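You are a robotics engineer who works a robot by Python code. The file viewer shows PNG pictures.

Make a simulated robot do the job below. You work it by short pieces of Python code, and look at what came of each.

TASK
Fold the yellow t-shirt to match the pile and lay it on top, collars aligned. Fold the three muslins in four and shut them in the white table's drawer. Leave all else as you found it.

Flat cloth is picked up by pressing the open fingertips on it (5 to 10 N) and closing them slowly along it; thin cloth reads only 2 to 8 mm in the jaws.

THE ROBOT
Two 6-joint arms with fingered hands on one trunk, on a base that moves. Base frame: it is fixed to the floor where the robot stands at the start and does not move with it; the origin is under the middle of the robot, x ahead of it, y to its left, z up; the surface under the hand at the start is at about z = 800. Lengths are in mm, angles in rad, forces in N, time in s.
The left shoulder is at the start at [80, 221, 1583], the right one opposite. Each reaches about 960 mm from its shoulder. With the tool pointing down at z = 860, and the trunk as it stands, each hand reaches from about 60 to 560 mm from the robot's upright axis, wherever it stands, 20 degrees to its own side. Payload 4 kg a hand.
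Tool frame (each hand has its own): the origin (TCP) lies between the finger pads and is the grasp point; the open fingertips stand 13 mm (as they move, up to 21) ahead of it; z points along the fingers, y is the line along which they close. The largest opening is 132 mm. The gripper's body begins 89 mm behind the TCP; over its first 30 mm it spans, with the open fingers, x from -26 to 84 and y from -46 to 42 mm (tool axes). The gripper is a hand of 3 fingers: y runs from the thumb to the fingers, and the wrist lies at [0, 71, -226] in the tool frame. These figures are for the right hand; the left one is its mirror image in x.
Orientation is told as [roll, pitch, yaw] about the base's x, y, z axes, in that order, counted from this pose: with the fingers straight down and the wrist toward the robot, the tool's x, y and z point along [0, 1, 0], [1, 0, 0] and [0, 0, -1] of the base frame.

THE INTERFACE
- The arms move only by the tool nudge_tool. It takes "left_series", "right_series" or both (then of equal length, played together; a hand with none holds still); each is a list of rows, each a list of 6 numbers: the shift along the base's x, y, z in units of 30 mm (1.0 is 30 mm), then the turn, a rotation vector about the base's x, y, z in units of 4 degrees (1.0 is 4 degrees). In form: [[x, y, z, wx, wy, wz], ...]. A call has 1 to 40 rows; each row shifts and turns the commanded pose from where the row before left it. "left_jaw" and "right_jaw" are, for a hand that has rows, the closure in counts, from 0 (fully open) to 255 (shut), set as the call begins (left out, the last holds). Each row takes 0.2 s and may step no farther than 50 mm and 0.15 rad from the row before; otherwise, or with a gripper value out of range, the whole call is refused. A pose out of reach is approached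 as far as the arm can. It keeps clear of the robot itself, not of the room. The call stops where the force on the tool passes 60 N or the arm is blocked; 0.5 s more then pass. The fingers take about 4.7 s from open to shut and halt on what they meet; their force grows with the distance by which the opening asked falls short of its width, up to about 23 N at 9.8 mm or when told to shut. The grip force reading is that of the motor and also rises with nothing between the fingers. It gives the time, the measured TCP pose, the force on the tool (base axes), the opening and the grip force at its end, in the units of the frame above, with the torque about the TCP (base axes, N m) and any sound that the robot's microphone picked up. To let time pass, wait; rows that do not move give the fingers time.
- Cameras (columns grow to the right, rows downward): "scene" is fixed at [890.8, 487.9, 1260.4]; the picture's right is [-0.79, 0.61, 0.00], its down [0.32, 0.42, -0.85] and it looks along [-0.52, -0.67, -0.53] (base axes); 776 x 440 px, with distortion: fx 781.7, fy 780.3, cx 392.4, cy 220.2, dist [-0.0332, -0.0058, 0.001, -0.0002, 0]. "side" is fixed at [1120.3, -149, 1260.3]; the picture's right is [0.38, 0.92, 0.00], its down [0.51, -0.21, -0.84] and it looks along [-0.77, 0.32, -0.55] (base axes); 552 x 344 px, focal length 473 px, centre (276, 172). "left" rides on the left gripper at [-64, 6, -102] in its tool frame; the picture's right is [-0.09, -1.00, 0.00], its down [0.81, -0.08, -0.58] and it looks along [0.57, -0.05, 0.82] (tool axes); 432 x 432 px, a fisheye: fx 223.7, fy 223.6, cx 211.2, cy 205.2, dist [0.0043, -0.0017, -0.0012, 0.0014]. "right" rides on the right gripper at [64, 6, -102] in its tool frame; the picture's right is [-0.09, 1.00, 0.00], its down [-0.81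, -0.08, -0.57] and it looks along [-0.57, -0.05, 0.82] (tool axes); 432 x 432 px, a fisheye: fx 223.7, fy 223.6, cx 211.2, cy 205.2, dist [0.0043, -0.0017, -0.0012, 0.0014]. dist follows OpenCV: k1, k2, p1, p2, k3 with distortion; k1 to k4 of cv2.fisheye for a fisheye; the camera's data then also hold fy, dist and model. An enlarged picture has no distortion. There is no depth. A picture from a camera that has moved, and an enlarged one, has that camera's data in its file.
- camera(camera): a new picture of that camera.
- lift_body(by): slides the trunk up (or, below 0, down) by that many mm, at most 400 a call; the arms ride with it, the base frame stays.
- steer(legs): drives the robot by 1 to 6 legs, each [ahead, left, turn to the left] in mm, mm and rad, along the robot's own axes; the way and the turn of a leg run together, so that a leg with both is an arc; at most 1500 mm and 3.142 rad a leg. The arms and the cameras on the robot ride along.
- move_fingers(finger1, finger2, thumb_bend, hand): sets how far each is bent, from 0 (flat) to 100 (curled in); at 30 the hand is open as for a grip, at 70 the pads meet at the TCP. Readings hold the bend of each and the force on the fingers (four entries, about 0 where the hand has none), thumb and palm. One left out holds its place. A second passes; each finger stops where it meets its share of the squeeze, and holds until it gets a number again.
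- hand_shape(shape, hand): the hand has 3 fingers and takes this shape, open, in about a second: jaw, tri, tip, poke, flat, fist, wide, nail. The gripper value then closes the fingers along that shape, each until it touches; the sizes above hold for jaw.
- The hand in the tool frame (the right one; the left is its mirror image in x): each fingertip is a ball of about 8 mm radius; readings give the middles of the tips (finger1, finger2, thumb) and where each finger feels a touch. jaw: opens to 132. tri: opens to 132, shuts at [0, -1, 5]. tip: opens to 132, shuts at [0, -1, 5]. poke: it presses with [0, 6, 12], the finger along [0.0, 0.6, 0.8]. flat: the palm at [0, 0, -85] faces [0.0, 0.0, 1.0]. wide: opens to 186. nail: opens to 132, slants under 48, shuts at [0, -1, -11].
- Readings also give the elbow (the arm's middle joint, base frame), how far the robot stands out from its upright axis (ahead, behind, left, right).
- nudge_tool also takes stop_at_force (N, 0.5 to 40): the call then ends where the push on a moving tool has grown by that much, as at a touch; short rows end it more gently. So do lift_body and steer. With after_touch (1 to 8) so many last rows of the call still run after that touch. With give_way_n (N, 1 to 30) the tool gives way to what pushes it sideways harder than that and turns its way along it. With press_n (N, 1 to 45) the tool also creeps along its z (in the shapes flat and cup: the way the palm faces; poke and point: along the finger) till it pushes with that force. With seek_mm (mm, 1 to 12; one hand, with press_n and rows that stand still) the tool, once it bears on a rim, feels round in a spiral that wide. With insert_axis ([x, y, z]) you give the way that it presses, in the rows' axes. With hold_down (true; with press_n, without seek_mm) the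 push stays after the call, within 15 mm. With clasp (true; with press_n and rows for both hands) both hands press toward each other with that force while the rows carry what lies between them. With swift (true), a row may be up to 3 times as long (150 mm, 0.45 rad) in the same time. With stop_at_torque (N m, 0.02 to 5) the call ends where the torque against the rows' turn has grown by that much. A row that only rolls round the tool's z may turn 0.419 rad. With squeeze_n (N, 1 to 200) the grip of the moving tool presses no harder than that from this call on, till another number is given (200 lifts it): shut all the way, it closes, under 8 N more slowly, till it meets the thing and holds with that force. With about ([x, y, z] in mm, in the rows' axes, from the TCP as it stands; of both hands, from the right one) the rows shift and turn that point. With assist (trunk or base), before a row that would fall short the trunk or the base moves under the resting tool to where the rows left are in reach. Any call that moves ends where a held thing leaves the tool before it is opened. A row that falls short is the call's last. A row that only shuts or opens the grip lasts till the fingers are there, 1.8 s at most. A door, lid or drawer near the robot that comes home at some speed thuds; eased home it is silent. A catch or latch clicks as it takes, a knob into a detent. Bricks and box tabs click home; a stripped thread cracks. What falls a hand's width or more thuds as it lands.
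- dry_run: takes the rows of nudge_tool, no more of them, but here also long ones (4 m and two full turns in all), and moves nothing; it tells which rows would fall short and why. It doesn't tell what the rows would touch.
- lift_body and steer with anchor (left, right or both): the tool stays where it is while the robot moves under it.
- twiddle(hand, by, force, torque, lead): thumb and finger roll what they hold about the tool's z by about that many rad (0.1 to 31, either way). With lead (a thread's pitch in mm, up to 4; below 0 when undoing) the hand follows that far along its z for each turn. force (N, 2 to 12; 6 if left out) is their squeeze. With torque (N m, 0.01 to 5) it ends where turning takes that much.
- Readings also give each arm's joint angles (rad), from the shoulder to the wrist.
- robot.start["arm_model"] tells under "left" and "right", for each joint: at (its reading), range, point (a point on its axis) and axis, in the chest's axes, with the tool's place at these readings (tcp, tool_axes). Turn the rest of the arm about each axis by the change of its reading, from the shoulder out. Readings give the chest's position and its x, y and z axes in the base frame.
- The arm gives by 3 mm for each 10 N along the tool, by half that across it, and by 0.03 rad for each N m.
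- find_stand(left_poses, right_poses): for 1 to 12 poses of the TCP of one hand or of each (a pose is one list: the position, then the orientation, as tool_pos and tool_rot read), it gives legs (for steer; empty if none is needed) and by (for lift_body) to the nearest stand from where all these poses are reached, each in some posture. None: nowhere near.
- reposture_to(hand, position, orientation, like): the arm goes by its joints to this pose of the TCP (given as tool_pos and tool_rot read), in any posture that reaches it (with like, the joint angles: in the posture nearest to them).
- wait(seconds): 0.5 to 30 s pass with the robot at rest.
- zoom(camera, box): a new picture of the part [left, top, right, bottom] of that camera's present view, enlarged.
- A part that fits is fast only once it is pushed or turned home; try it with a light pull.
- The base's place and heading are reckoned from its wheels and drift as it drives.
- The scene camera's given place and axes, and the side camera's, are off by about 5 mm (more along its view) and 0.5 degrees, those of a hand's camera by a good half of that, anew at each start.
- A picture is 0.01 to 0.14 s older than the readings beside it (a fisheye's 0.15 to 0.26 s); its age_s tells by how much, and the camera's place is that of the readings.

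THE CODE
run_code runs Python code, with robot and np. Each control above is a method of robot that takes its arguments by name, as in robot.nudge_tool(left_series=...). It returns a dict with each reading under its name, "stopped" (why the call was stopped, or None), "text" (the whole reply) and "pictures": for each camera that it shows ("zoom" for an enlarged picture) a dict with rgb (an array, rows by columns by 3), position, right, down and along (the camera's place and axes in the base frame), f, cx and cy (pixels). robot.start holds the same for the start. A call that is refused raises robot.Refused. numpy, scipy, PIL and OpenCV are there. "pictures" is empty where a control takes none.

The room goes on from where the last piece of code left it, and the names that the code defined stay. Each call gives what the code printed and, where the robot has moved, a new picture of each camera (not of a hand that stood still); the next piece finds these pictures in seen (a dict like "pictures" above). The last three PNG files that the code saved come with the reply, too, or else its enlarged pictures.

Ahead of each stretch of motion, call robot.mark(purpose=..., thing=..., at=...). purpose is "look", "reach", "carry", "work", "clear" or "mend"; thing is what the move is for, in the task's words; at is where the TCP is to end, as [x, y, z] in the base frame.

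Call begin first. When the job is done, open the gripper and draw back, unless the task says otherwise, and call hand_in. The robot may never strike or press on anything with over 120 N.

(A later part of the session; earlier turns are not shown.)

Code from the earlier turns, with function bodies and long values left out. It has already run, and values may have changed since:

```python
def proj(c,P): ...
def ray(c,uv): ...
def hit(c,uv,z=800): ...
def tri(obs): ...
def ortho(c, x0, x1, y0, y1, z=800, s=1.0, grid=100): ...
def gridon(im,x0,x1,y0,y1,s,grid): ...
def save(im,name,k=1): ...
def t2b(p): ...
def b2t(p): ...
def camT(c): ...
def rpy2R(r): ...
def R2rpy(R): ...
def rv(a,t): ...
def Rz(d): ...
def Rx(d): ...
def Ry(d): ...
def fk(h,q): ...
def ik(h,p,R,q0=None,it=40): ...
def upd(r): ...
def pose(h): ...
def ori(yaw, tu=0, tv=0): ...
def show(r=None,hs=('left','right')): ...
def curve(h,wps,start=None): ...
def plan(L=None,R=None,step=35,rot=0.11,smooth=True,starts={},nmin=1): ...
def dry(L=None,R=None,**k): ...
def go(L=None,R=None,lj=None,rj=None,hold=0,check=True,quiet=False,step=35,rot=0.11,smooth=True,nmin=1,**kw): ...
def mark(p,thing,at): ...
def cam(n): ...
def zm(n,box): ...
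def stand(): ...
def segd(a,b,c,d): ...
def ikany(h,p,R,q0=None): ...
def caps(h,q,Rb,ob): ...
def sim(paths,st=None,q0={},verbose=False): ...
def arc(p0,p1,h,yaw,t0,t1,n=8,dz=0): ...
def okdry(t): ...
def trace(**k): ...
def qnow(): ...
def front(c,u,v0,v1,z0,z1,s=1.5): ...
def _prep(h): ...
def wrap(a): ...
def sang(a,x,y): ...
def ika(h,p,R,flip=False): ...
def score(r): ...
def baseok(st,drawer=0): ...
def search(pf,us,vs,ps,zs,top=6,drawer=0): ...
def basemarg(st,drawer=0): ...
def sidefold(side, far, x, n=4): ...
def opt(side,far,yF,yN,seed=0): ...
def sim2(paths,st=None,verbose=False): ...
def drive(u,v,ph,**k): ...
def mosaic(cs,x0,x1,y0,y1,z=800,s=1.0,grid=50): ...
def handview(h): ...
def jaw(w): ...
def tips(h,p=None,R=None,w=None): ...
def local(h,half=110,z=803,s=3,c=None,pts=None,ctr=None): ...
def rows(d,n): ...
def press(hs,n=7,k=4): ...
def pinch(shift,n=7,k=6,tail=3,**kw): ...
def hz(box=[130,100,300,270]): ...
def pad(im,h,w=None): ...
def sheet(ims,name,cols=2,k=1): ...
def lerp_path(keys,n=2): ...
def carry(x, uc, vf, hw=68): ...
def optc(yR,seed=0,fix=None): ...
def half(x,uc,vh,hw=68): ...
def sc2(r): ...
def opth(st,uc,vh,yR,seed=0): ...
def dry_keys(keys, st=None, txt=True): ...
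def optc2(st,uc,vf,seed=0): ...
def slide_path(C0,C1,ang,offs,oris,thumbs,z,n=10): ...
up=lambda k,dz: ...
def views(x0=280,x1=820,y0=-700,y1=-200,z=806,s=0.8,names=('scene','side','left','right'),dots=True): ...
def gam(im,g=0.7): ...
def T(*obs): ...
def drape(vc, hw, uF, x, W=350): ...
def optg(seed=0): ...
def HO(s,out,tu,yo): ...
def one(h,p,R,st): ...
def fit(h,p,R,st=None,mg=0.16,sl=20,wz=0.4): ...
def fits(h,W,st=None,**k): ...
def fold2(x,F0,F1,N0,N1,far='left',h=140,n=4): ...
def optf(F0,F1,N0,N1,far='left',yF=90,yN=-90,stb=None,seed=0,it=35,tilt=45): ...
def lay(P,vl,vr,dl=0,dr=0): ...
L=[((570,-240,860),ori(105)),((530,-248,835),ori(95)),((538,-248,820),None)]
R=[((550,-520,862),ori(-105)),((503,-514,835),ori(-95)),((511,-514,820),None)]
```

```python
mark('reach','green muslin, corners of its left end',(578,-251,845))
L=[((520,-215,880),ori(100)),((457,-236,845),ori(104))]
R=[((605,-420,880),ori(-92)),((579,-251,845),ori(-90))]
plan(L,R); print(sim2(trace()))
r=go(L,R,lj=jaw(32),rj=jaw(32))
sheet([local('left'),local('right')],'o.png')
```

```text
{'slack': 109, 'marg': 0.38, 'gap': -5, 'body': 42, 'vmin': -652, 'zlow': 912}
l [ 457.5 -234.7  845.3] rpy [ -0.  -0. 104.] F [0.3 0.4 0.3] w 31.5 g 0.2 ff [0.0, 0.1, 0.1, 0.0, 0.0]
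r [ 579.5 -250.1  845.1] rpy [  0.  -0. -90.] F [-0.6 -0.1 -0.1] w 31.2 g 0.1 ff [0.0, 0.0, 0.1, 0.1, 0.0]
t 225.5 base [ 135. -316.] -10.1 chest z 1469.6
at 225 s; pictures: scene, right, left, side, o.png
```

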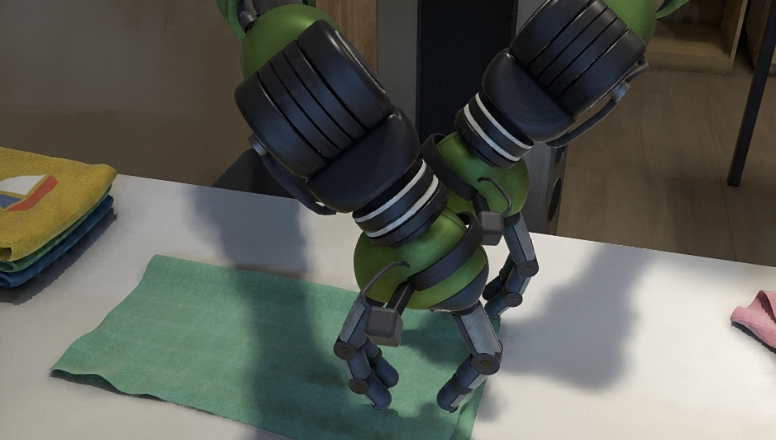

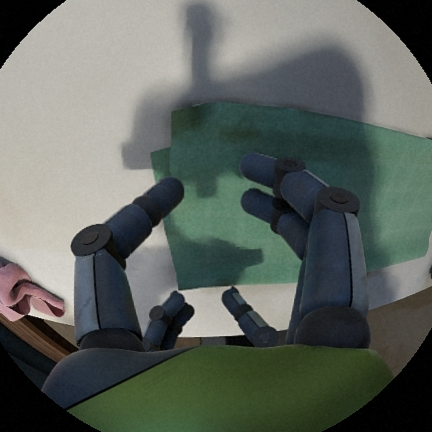

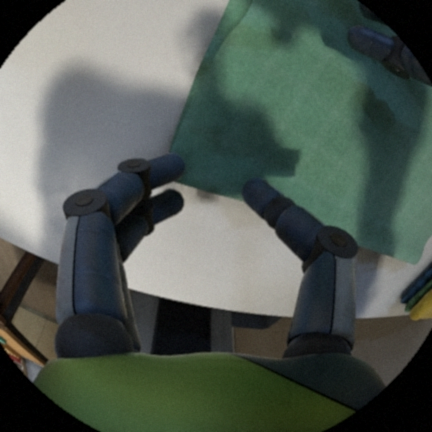

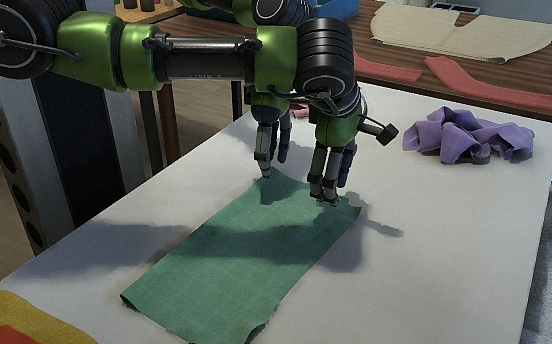

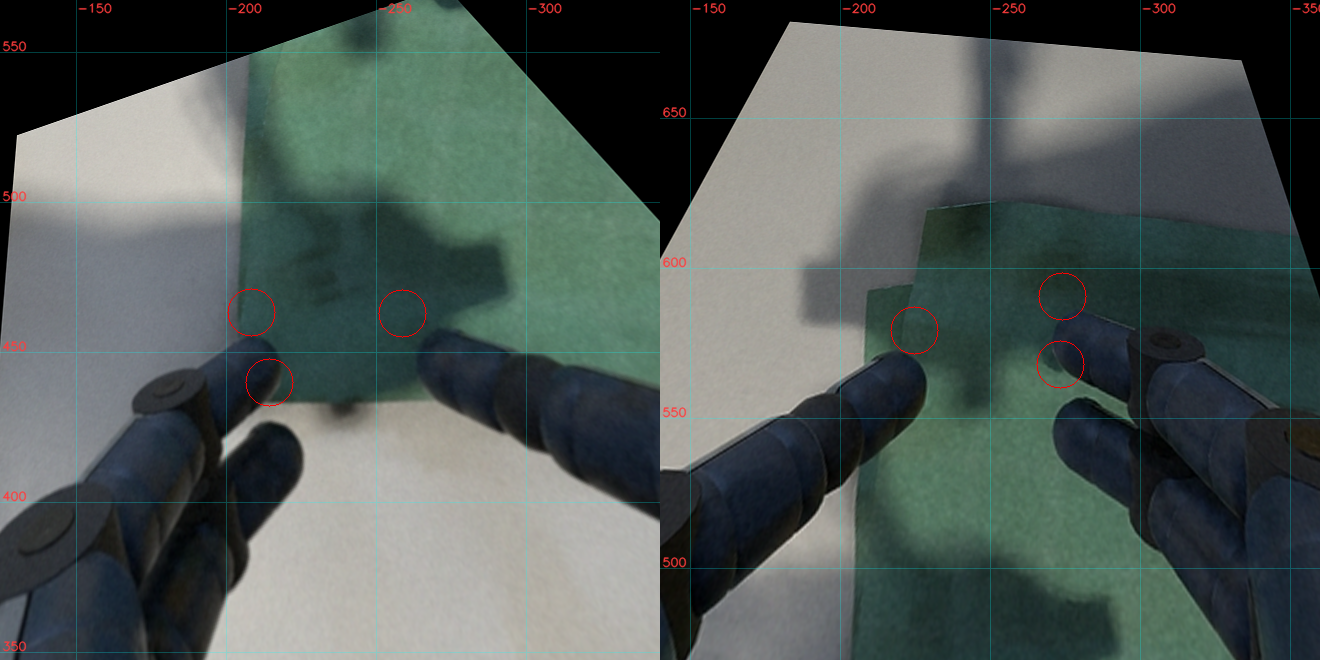

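```python
r=go([((458,-238,820),ori(100))],[((578,-253,820),ori(-90))],step=14,quiet=True)
r=press(['left','right'],n=7,k=3); show()
mark('work','green muslin, fold it in four',(575,-516,828))
r=pinch({'left':(2,-10,0),'right':(0,-10,0)},n=7,k=3,tail=6); show()
r=go([((460,-262,862),ori(100,0,-3))],[((578,-275,862),ori(-91,0,-4))],step=18)
sheet([zm('scene',[380,290,560,440]),zm('side',[230,130,390,240]),zm('left',[130,100,300,270]),zm('right',[130,100,300,270])],'z.png',2)
```

```text
l [ 457.5 -238.6  815.3] rpy [  0.  -0. 100.] F [0.4 1.3 6. ] w 32.2 g 0.1 ff [0.0, 0.0, 0.0, 0.1, 0.0]
r [ 578.4 -253.   815.6] rpy [  0.   0. -90.] F [-1.4 -0.8  8. ] w 32.0 g 0.0 ff [0.1, 0.1, 0.1, 0.1, 0.1]
t 227.4 base [ 135. -316.] -10.1 chest z 1469.9 
l [ 460.5 -249.1  815.8] rpy [  0.   0. 100.] F [1.6 0.7 5.7] w 0.0 g 22.6 ff [0.1, 0.1, 0.1, 0.1, 0.0]
r [ 578.3 -263.1  814.4] rpy [  0.   0. -90.] F [-1.8  0.6  3.3] w 2.3 g 23.4 ff [0.1, 0.0, 0.0, 0.0, 0.0]
t 229.8 base [ 135. -316.] -10.1 chest z 1469.5 
l [ 459.5 -261.7  859.8] rpy [ -1.  -3. 100.] F [3.  0.5 0.1] w 0.0 g 23.0 ff [0.0, 0.0, 0.0, 0.1, 0.0]
r [ 577.1 -275.4  860.7] rpy [ -0.   4. -91.] F [-3.3  0.4 -0.7] w 1.6 g 23.0 ff [0.0, 0.1, 0.1, 0.0, 0.1]
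t 231.1 base [ 135. -316.] -10.1 chest z 1469.5
at 231 s; pictures: scene, right, left, side, z.png
```

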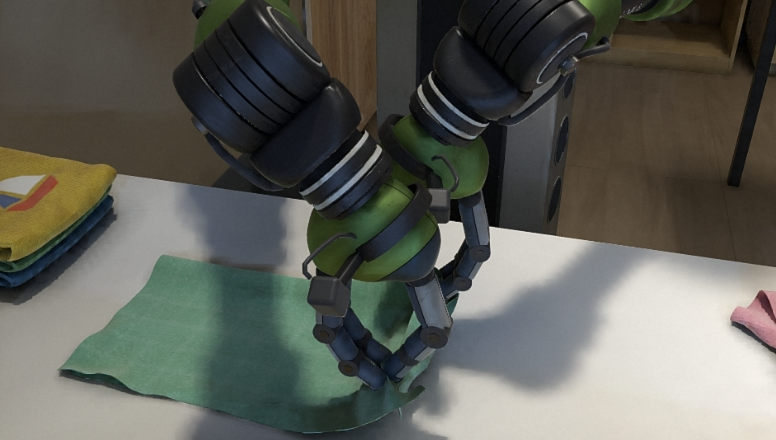

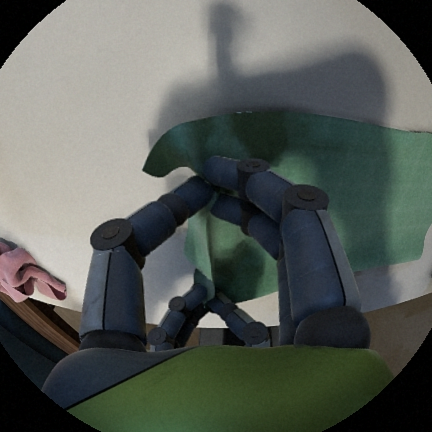

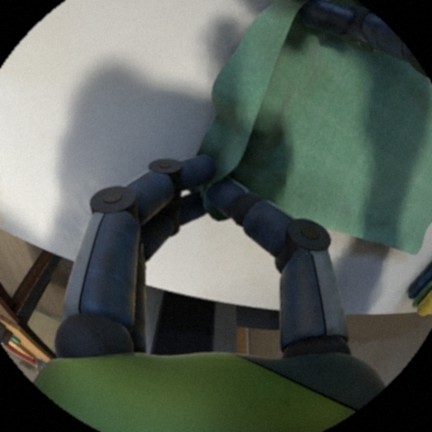

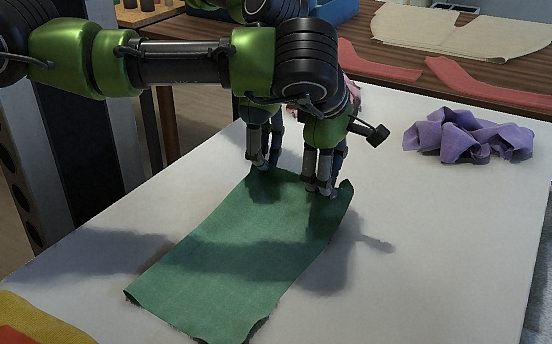

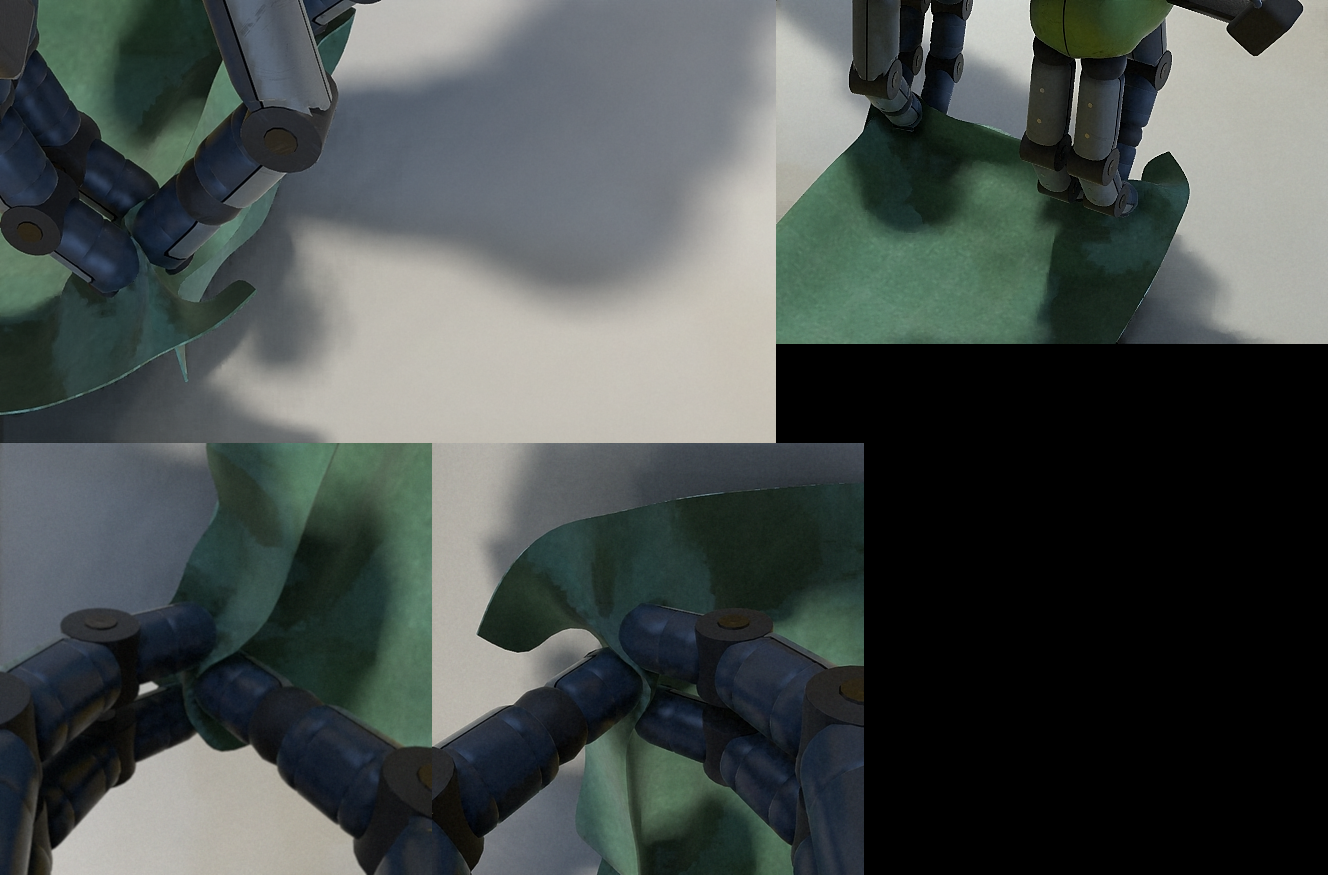

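```python
L=[((459,-310,915),ori(99,0,-8)),((456,-375,935),ori(97,0,-14)),((452,-450,900),ori(94,0,-20)),((449,-500,833),ori(92,0,-25))]
R=[((574,-320,915),ori(-92,0,-13)),((571,-382,935),ori(-94,0,-23)),((567,-455,900),ori(-96,0,-35)),((564,-504,833),ori(-97,0,-43))]
plan(L,R); print(sim2(trace()))
r=go(L,R,step=22)
sheet(views(380,680,-620,-250,z=806,s=1.8),'o.png')
```

```text
{'slack': 56, 'marg': 0.19, 'gap': -12, 'body': 40, 'vmin': -771, 'zlow': 869}
l [ 449.  -501.   832.8] rpy [ -1. -25.  92.] F [1.5 0.2 0.6] w 0.0 g 23.2 ff [0.0, 0.0, 0.0, 0.0, 0.0]
r [ 564.9 -504.8  832.6] rpy [ -7.  43. -99.] F [-3.7  0.2 -2.4] w 1.3 g 23.3 ff [0.1, 0.0, 0.0, 0.0, 0.0]
t 235.0 base [ 135. -316.] -10.1 chest z 1469.6
at 235 s; pictures: scene, right, left, side, o.png
```

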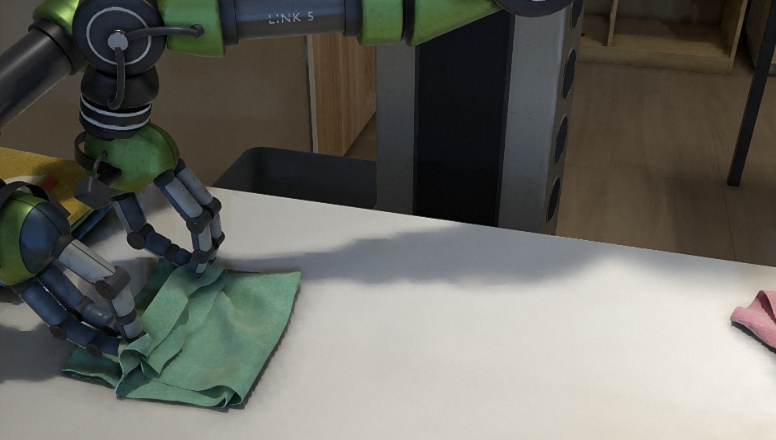

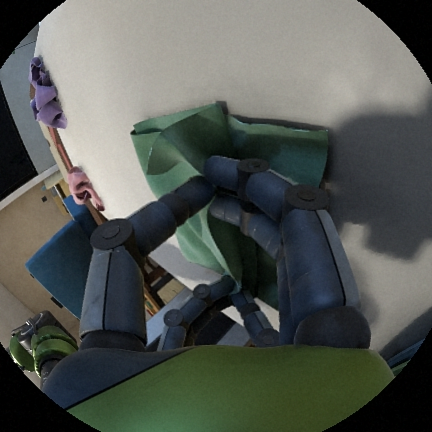

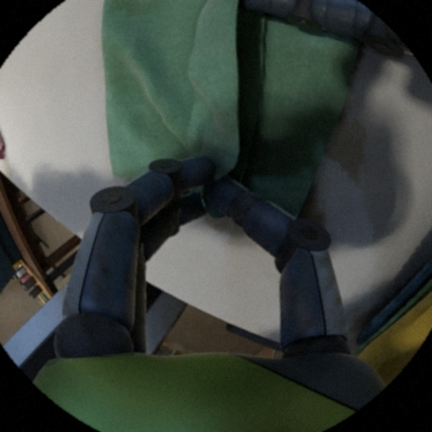

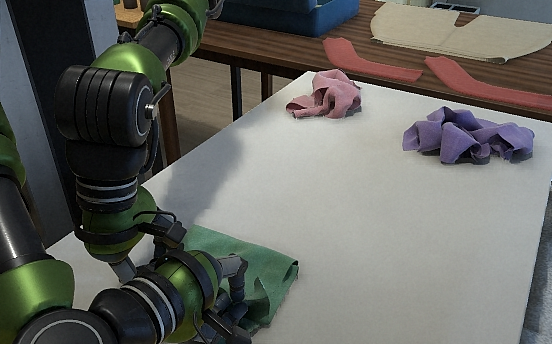

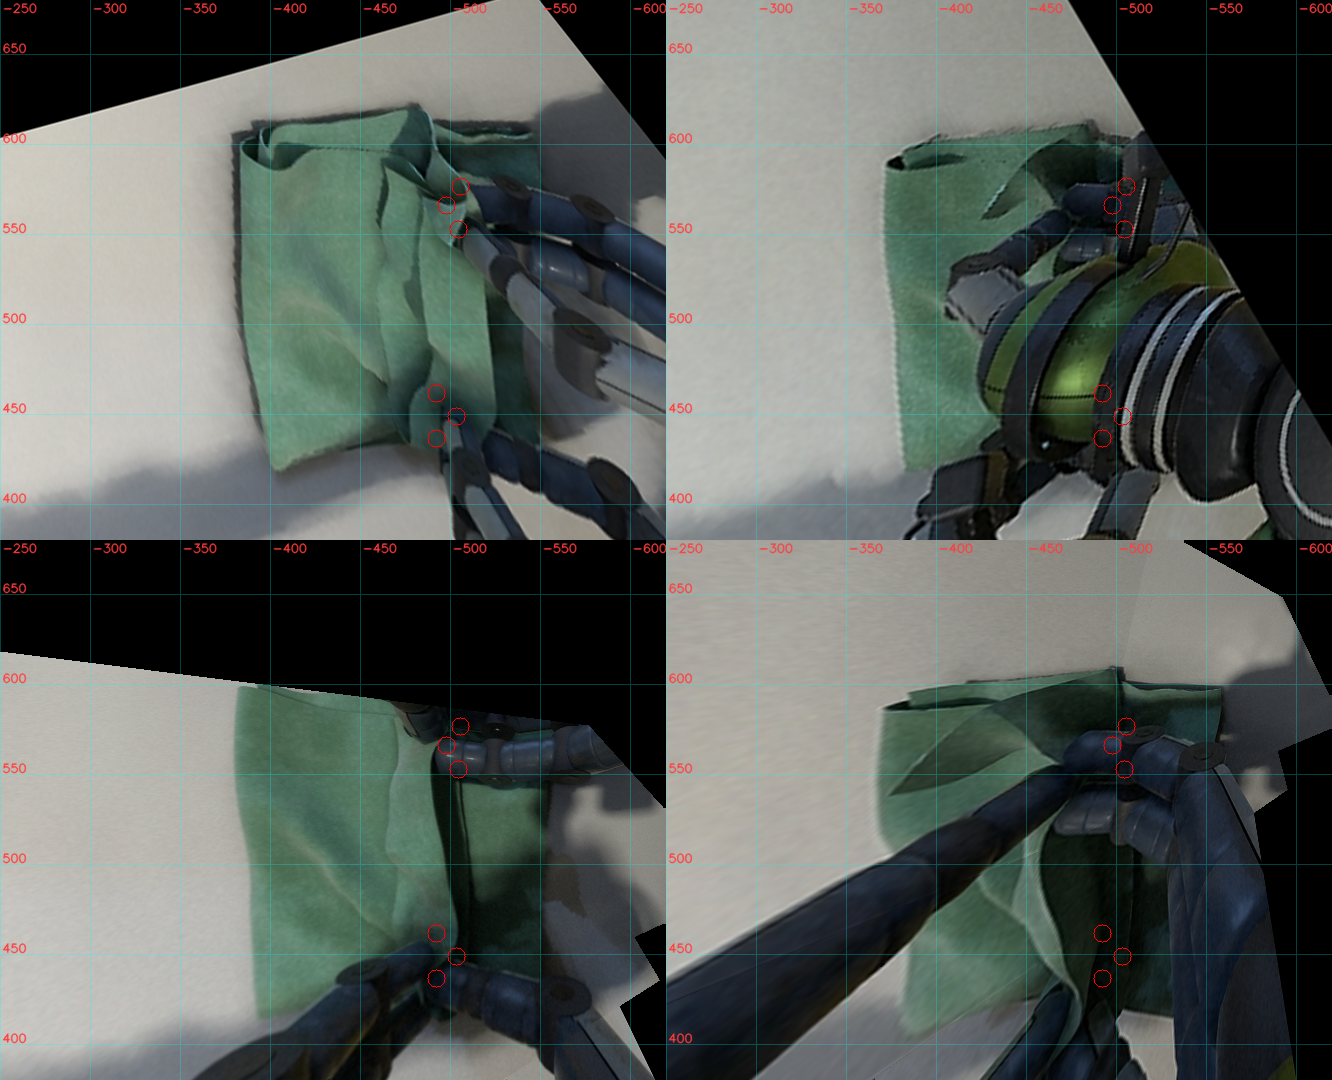

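```python
mark('work','green muslin, smooth the edge',(575,-575,825))
pl,Rl=pose('left'); pr,Rr=pose('right')
r=go([(pl+[1,0,0],None)],[(pr+[-1,0,1],None)],lj=jaw(22),rj=jaw(22),nmin=2,hold=2,quiet=True)
L=[((449,-516,838),ori(93,0,-20)),((447,-490,862),ori(97,0,-6)),((446,-432,850),ori(100)),((446,-436,824.5),None)]
R=[((566,-522,840),ori(-96,0,-33)),((572,-490,864),ori(-92,0,-10)),((576,-432,850),ori(-90)),((576,-436,824.5),None)]
plan(L,R); print(sim2(trace()))
r=go(L,R,step=25,rot=0.12,quiet=True)
sheet([zm('scene',[40,230,340,440]),zm('right',[130,60,400,300])],'z.png',2)
```

```text
{'slack': 55, 'marg': 0.18, 'gap': -11, 'body': 40, 'vmin': -773, 'zlow': 869}
at 240 s; pictures: scene, right, left, side, z.png
```

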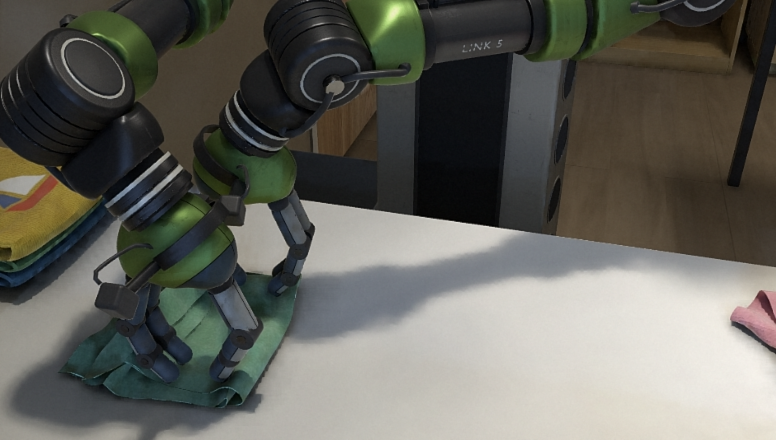

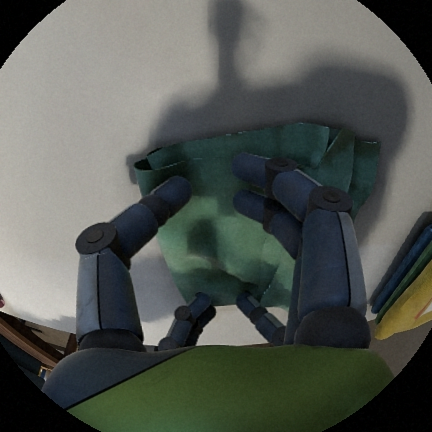

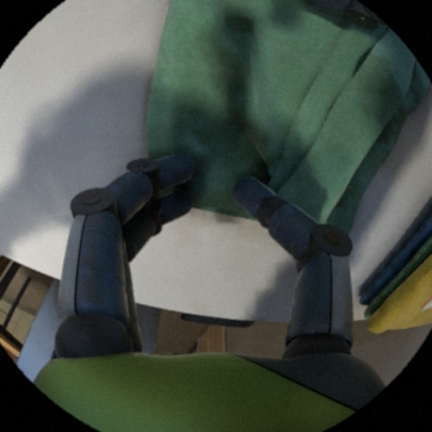

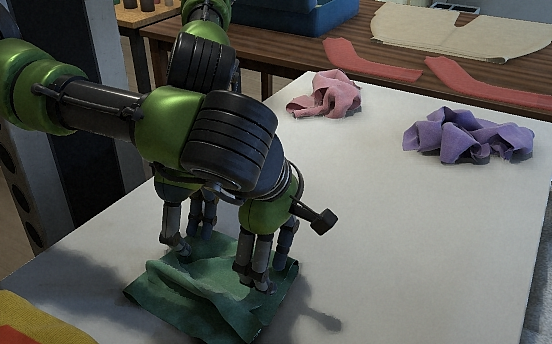

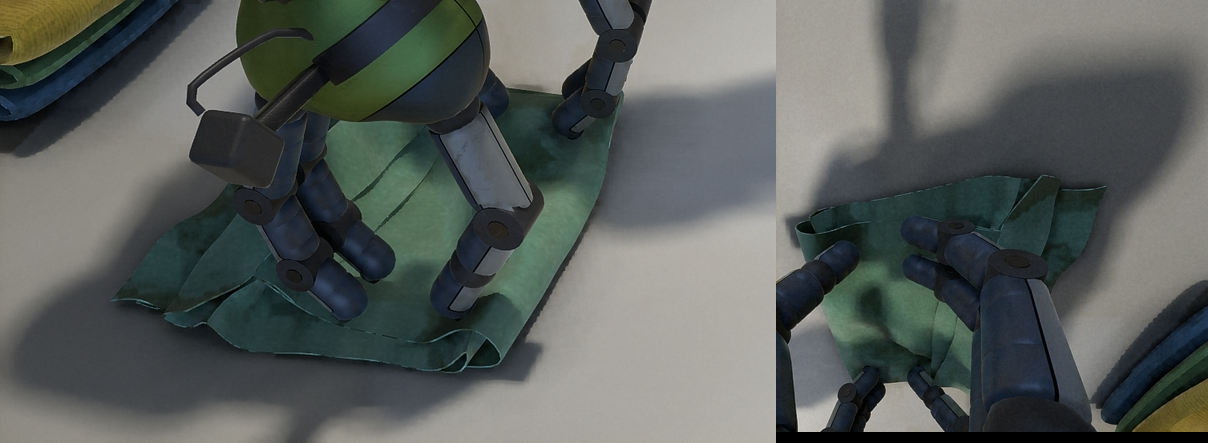

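```python
r=go([((445,-566,824.5),None),((445,-560,885),None)],[((578,-572,824.5),None),((578,-570,885),None)],step=14)
sheet([zm('scene',[20,230,340,440]),zm('side',[100,200,320,344])]+views(380,680,-640,-330,z=806,s=1.8,names=('scene','side','left','right')),'o.png',3)
```

```text
l [ 444.6 -559.8  885.1] rpy [  0.  -0. 100.] F [ 0.5  0.2 -0.1] w 22.6 g 0.2 ff [0.0, 0.0, 0.0, 0.1, 0.1]
r [ 578.4 -570.4  884.9] rpy [  0.   0. -90.] F [-0.6 -0.  -0.6] w 22.4 g 0.1 ff [0.1, 0.0, 0.0, 0.0, 0.1]
t 244.0 base [ 135. -316.] -10.1 chest z 1469.6
at 244 s; pictures: scene, right, left, side, o.png
```

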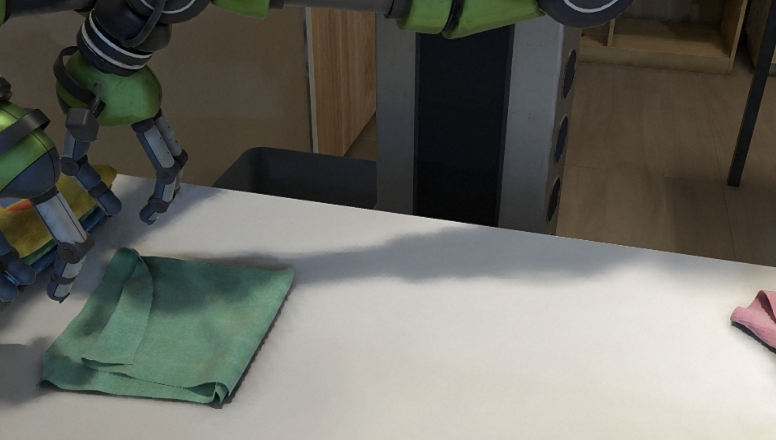

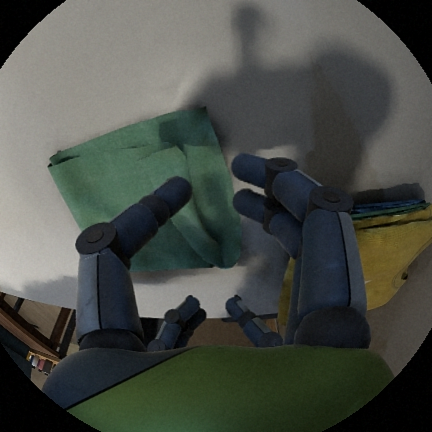

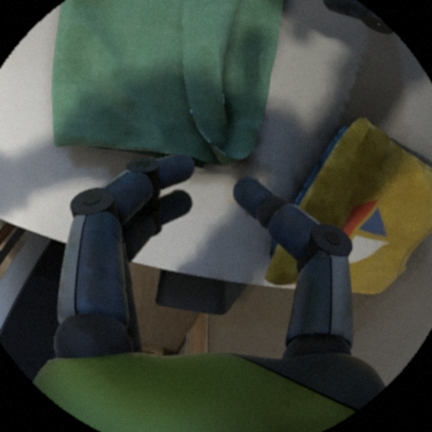

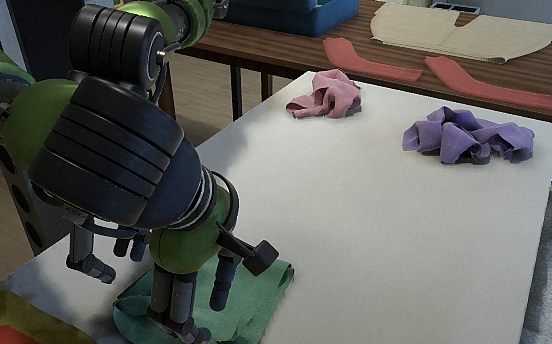

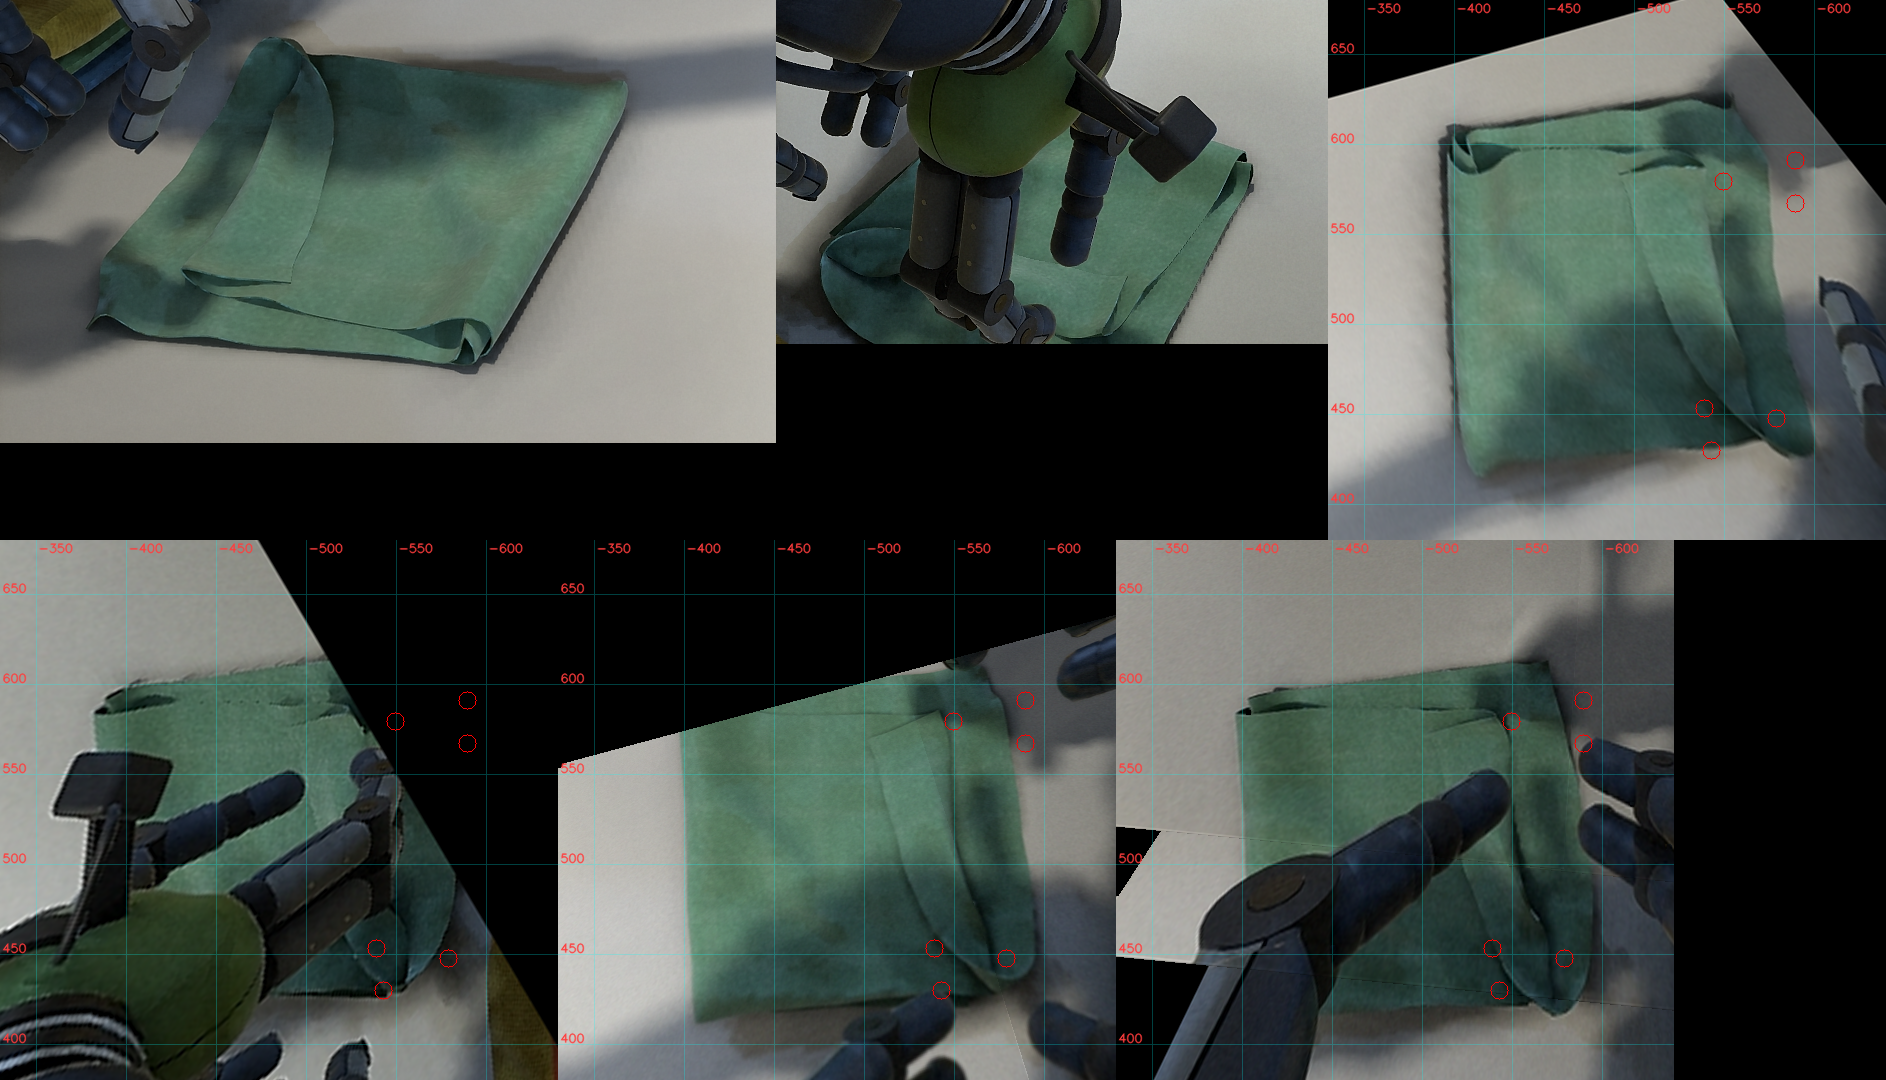

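```python
mark('mend','green muslin, smooth the edge',(565,-590,822))
L=[((452,-510,862),ori(104)),((454,-482,840),None),((454,-488,823),None)]
R=[((572,-500,862),None),((568,-466,840),None),((568,-472,822),None)]
plan(L,R); print(sim2(trace()))
r=go(L,R,step=22,quiet=True)
r=go([((453,-572,823),None),((453,-562,890),None)],[((574,-592,822),None),((578,-585,890),None)],step=14)
sheet([zm('scene',[20,230,340,440])]+views(380,680,-640,-330,z=806,s=1.5,names=('left','right')),'o.png',3)
```

```text
{'slack': 143, 'marg': 0.17, 'gap': -24, 'body': 41, 'vmin': -703, 'zlow': 889}
l [ 452.6 -562.2  890.8] rpy [ -0.   0. 104.] F [ 0.7  0.1 -0.4] w 22.6 g 0.0 ff [0.1, 0.0, 0.0, 0.0, 0.1]
r [ 577.8 -585.   890.3] rpy [  0.   0. -90.] F [-1.  -0.5 -0.5] w 22.4 g 0.1 ff [0.0, 0.0, 0.1, 0.0, 0.0]
t 249.4 base [ 135. -316.] -10.1 chest z 1469.6
at 249 s; pictures: scene, right, left, side, o.png
```

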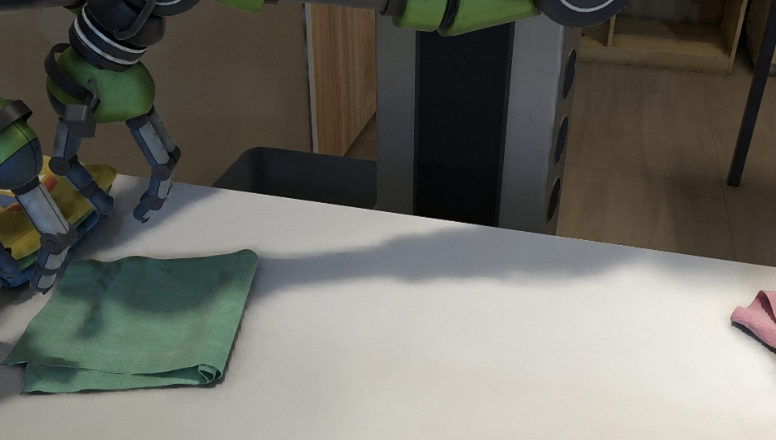

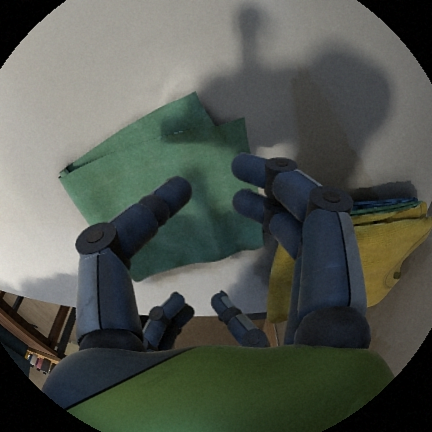

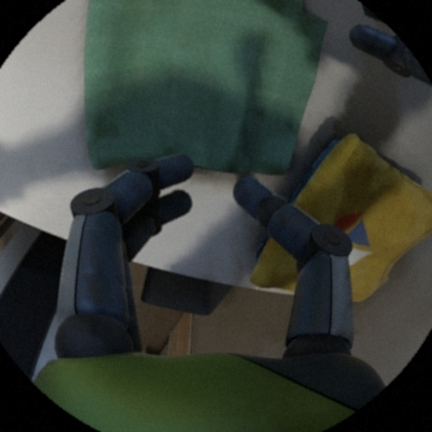

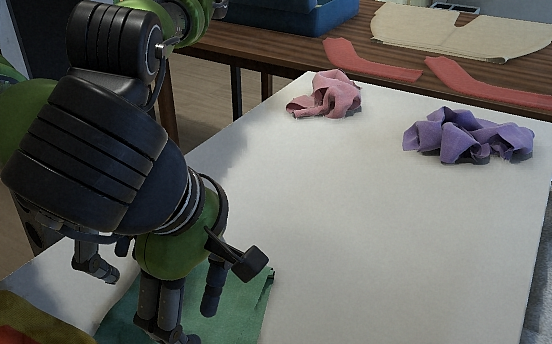

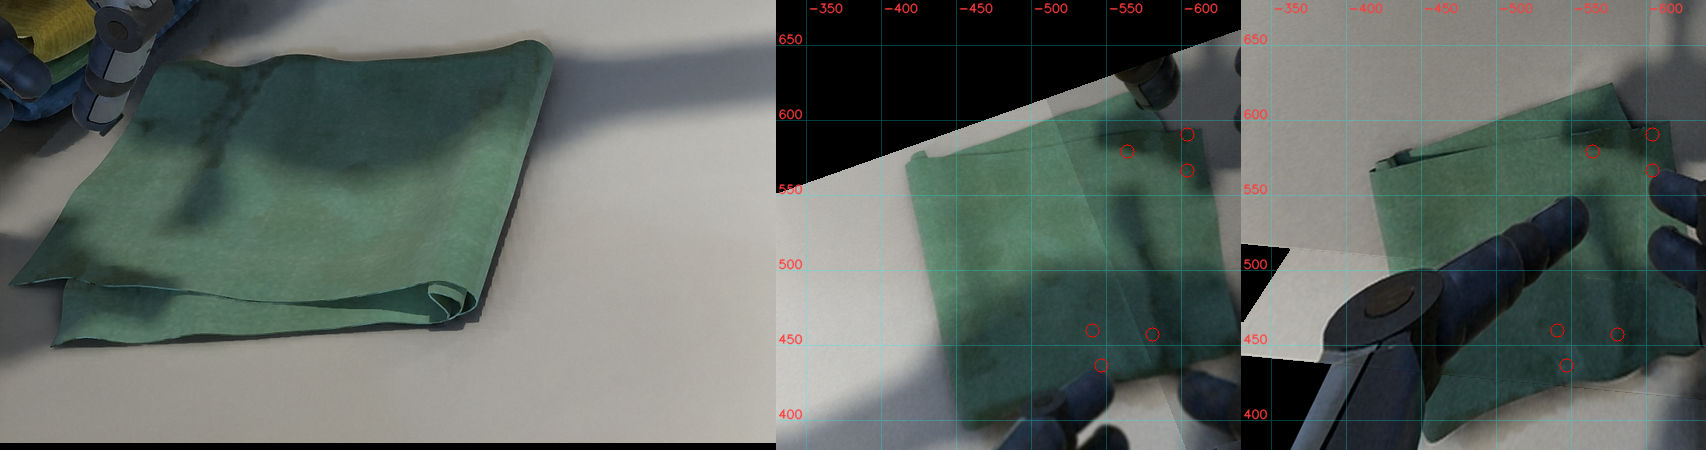

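```python
st=(110,-110,15,1469.6); print(basemarg(st))
mark('reach','pink and purple muslins',(400,140,960))
r=go([((450,-440,950),ori(100))],[((600,-560,950),ori(-90))],step=35,quiet=True)
r=drive(*st[:3])
L=fits('left',[((360,60,965),ori(100,-12,5)),((375,135,960),ori(105,-18,0))])
R=fits('right',[((640,-40,965),ori(-85,-14,-8)),((690,100,960),ori(-80,-22,-10))])
plan(L,R); print(sim2(trace()))
```

```text
38.90564282557503
l [444.4 -83.4 950.1] rpy [  0.  -0. 125.] F [0.3 0.1 0.5] w 22.6 g 0.1 ff [0.0, 0.0, 0.0, 0.0, 0.1]
r [ 631.6 -128.1  949.8] rpy [  0.  -0. -65.] F [-0.5 -0.6 -0.4] w 22.4 g 0.0 ff [0.0, 0.1, 0.0, 0.0, 0.0]
t 253.2 base [ 108. -104.] 15.2 chest z 1469.6 
{'slack': 152, 'marg': 0.07, 'gap': 72, 'body': 19, 'vmin': -352, 'zlow': 1017}
at 253 s; pictures: scene, right, left, side
```

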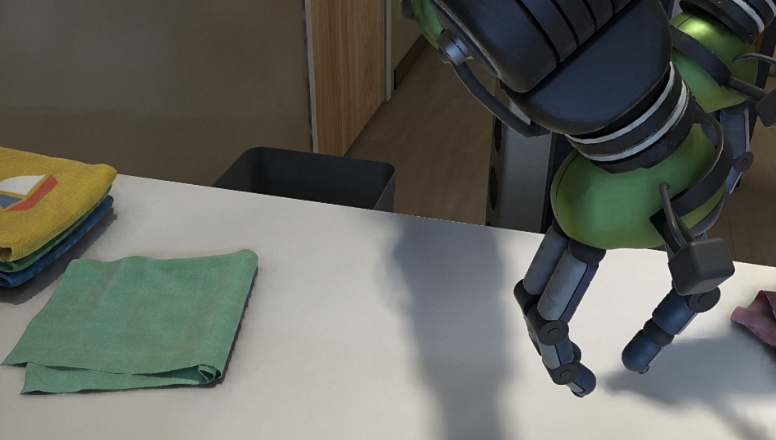

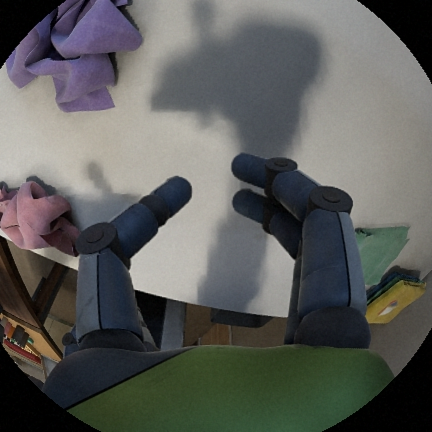

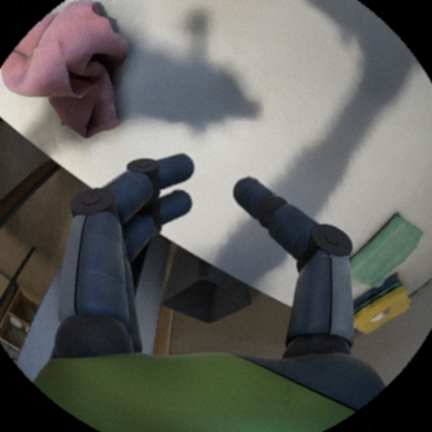

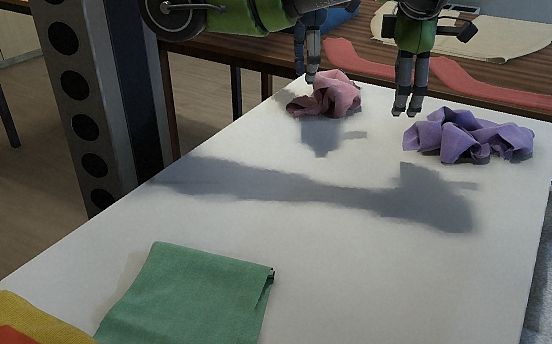

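```python
P1=zm('right',[0,0,150,130]);P2=zm('left',[0,0,140,145]);P3=zm('right',[0,170,90,260]);P4=zm('side',[395,95,545,175]);P5=zm('side',[280,62,370,122])
sheet([gam(P1['rgb'],.8),gam(P2['rgb'],.8)],'z1.png',2,2); sheet([gam(P3['rgb'],.8),P5],'z2.png',2,1.6)
```

```text
at 253 s; pictures: z1.png, z2.png
```

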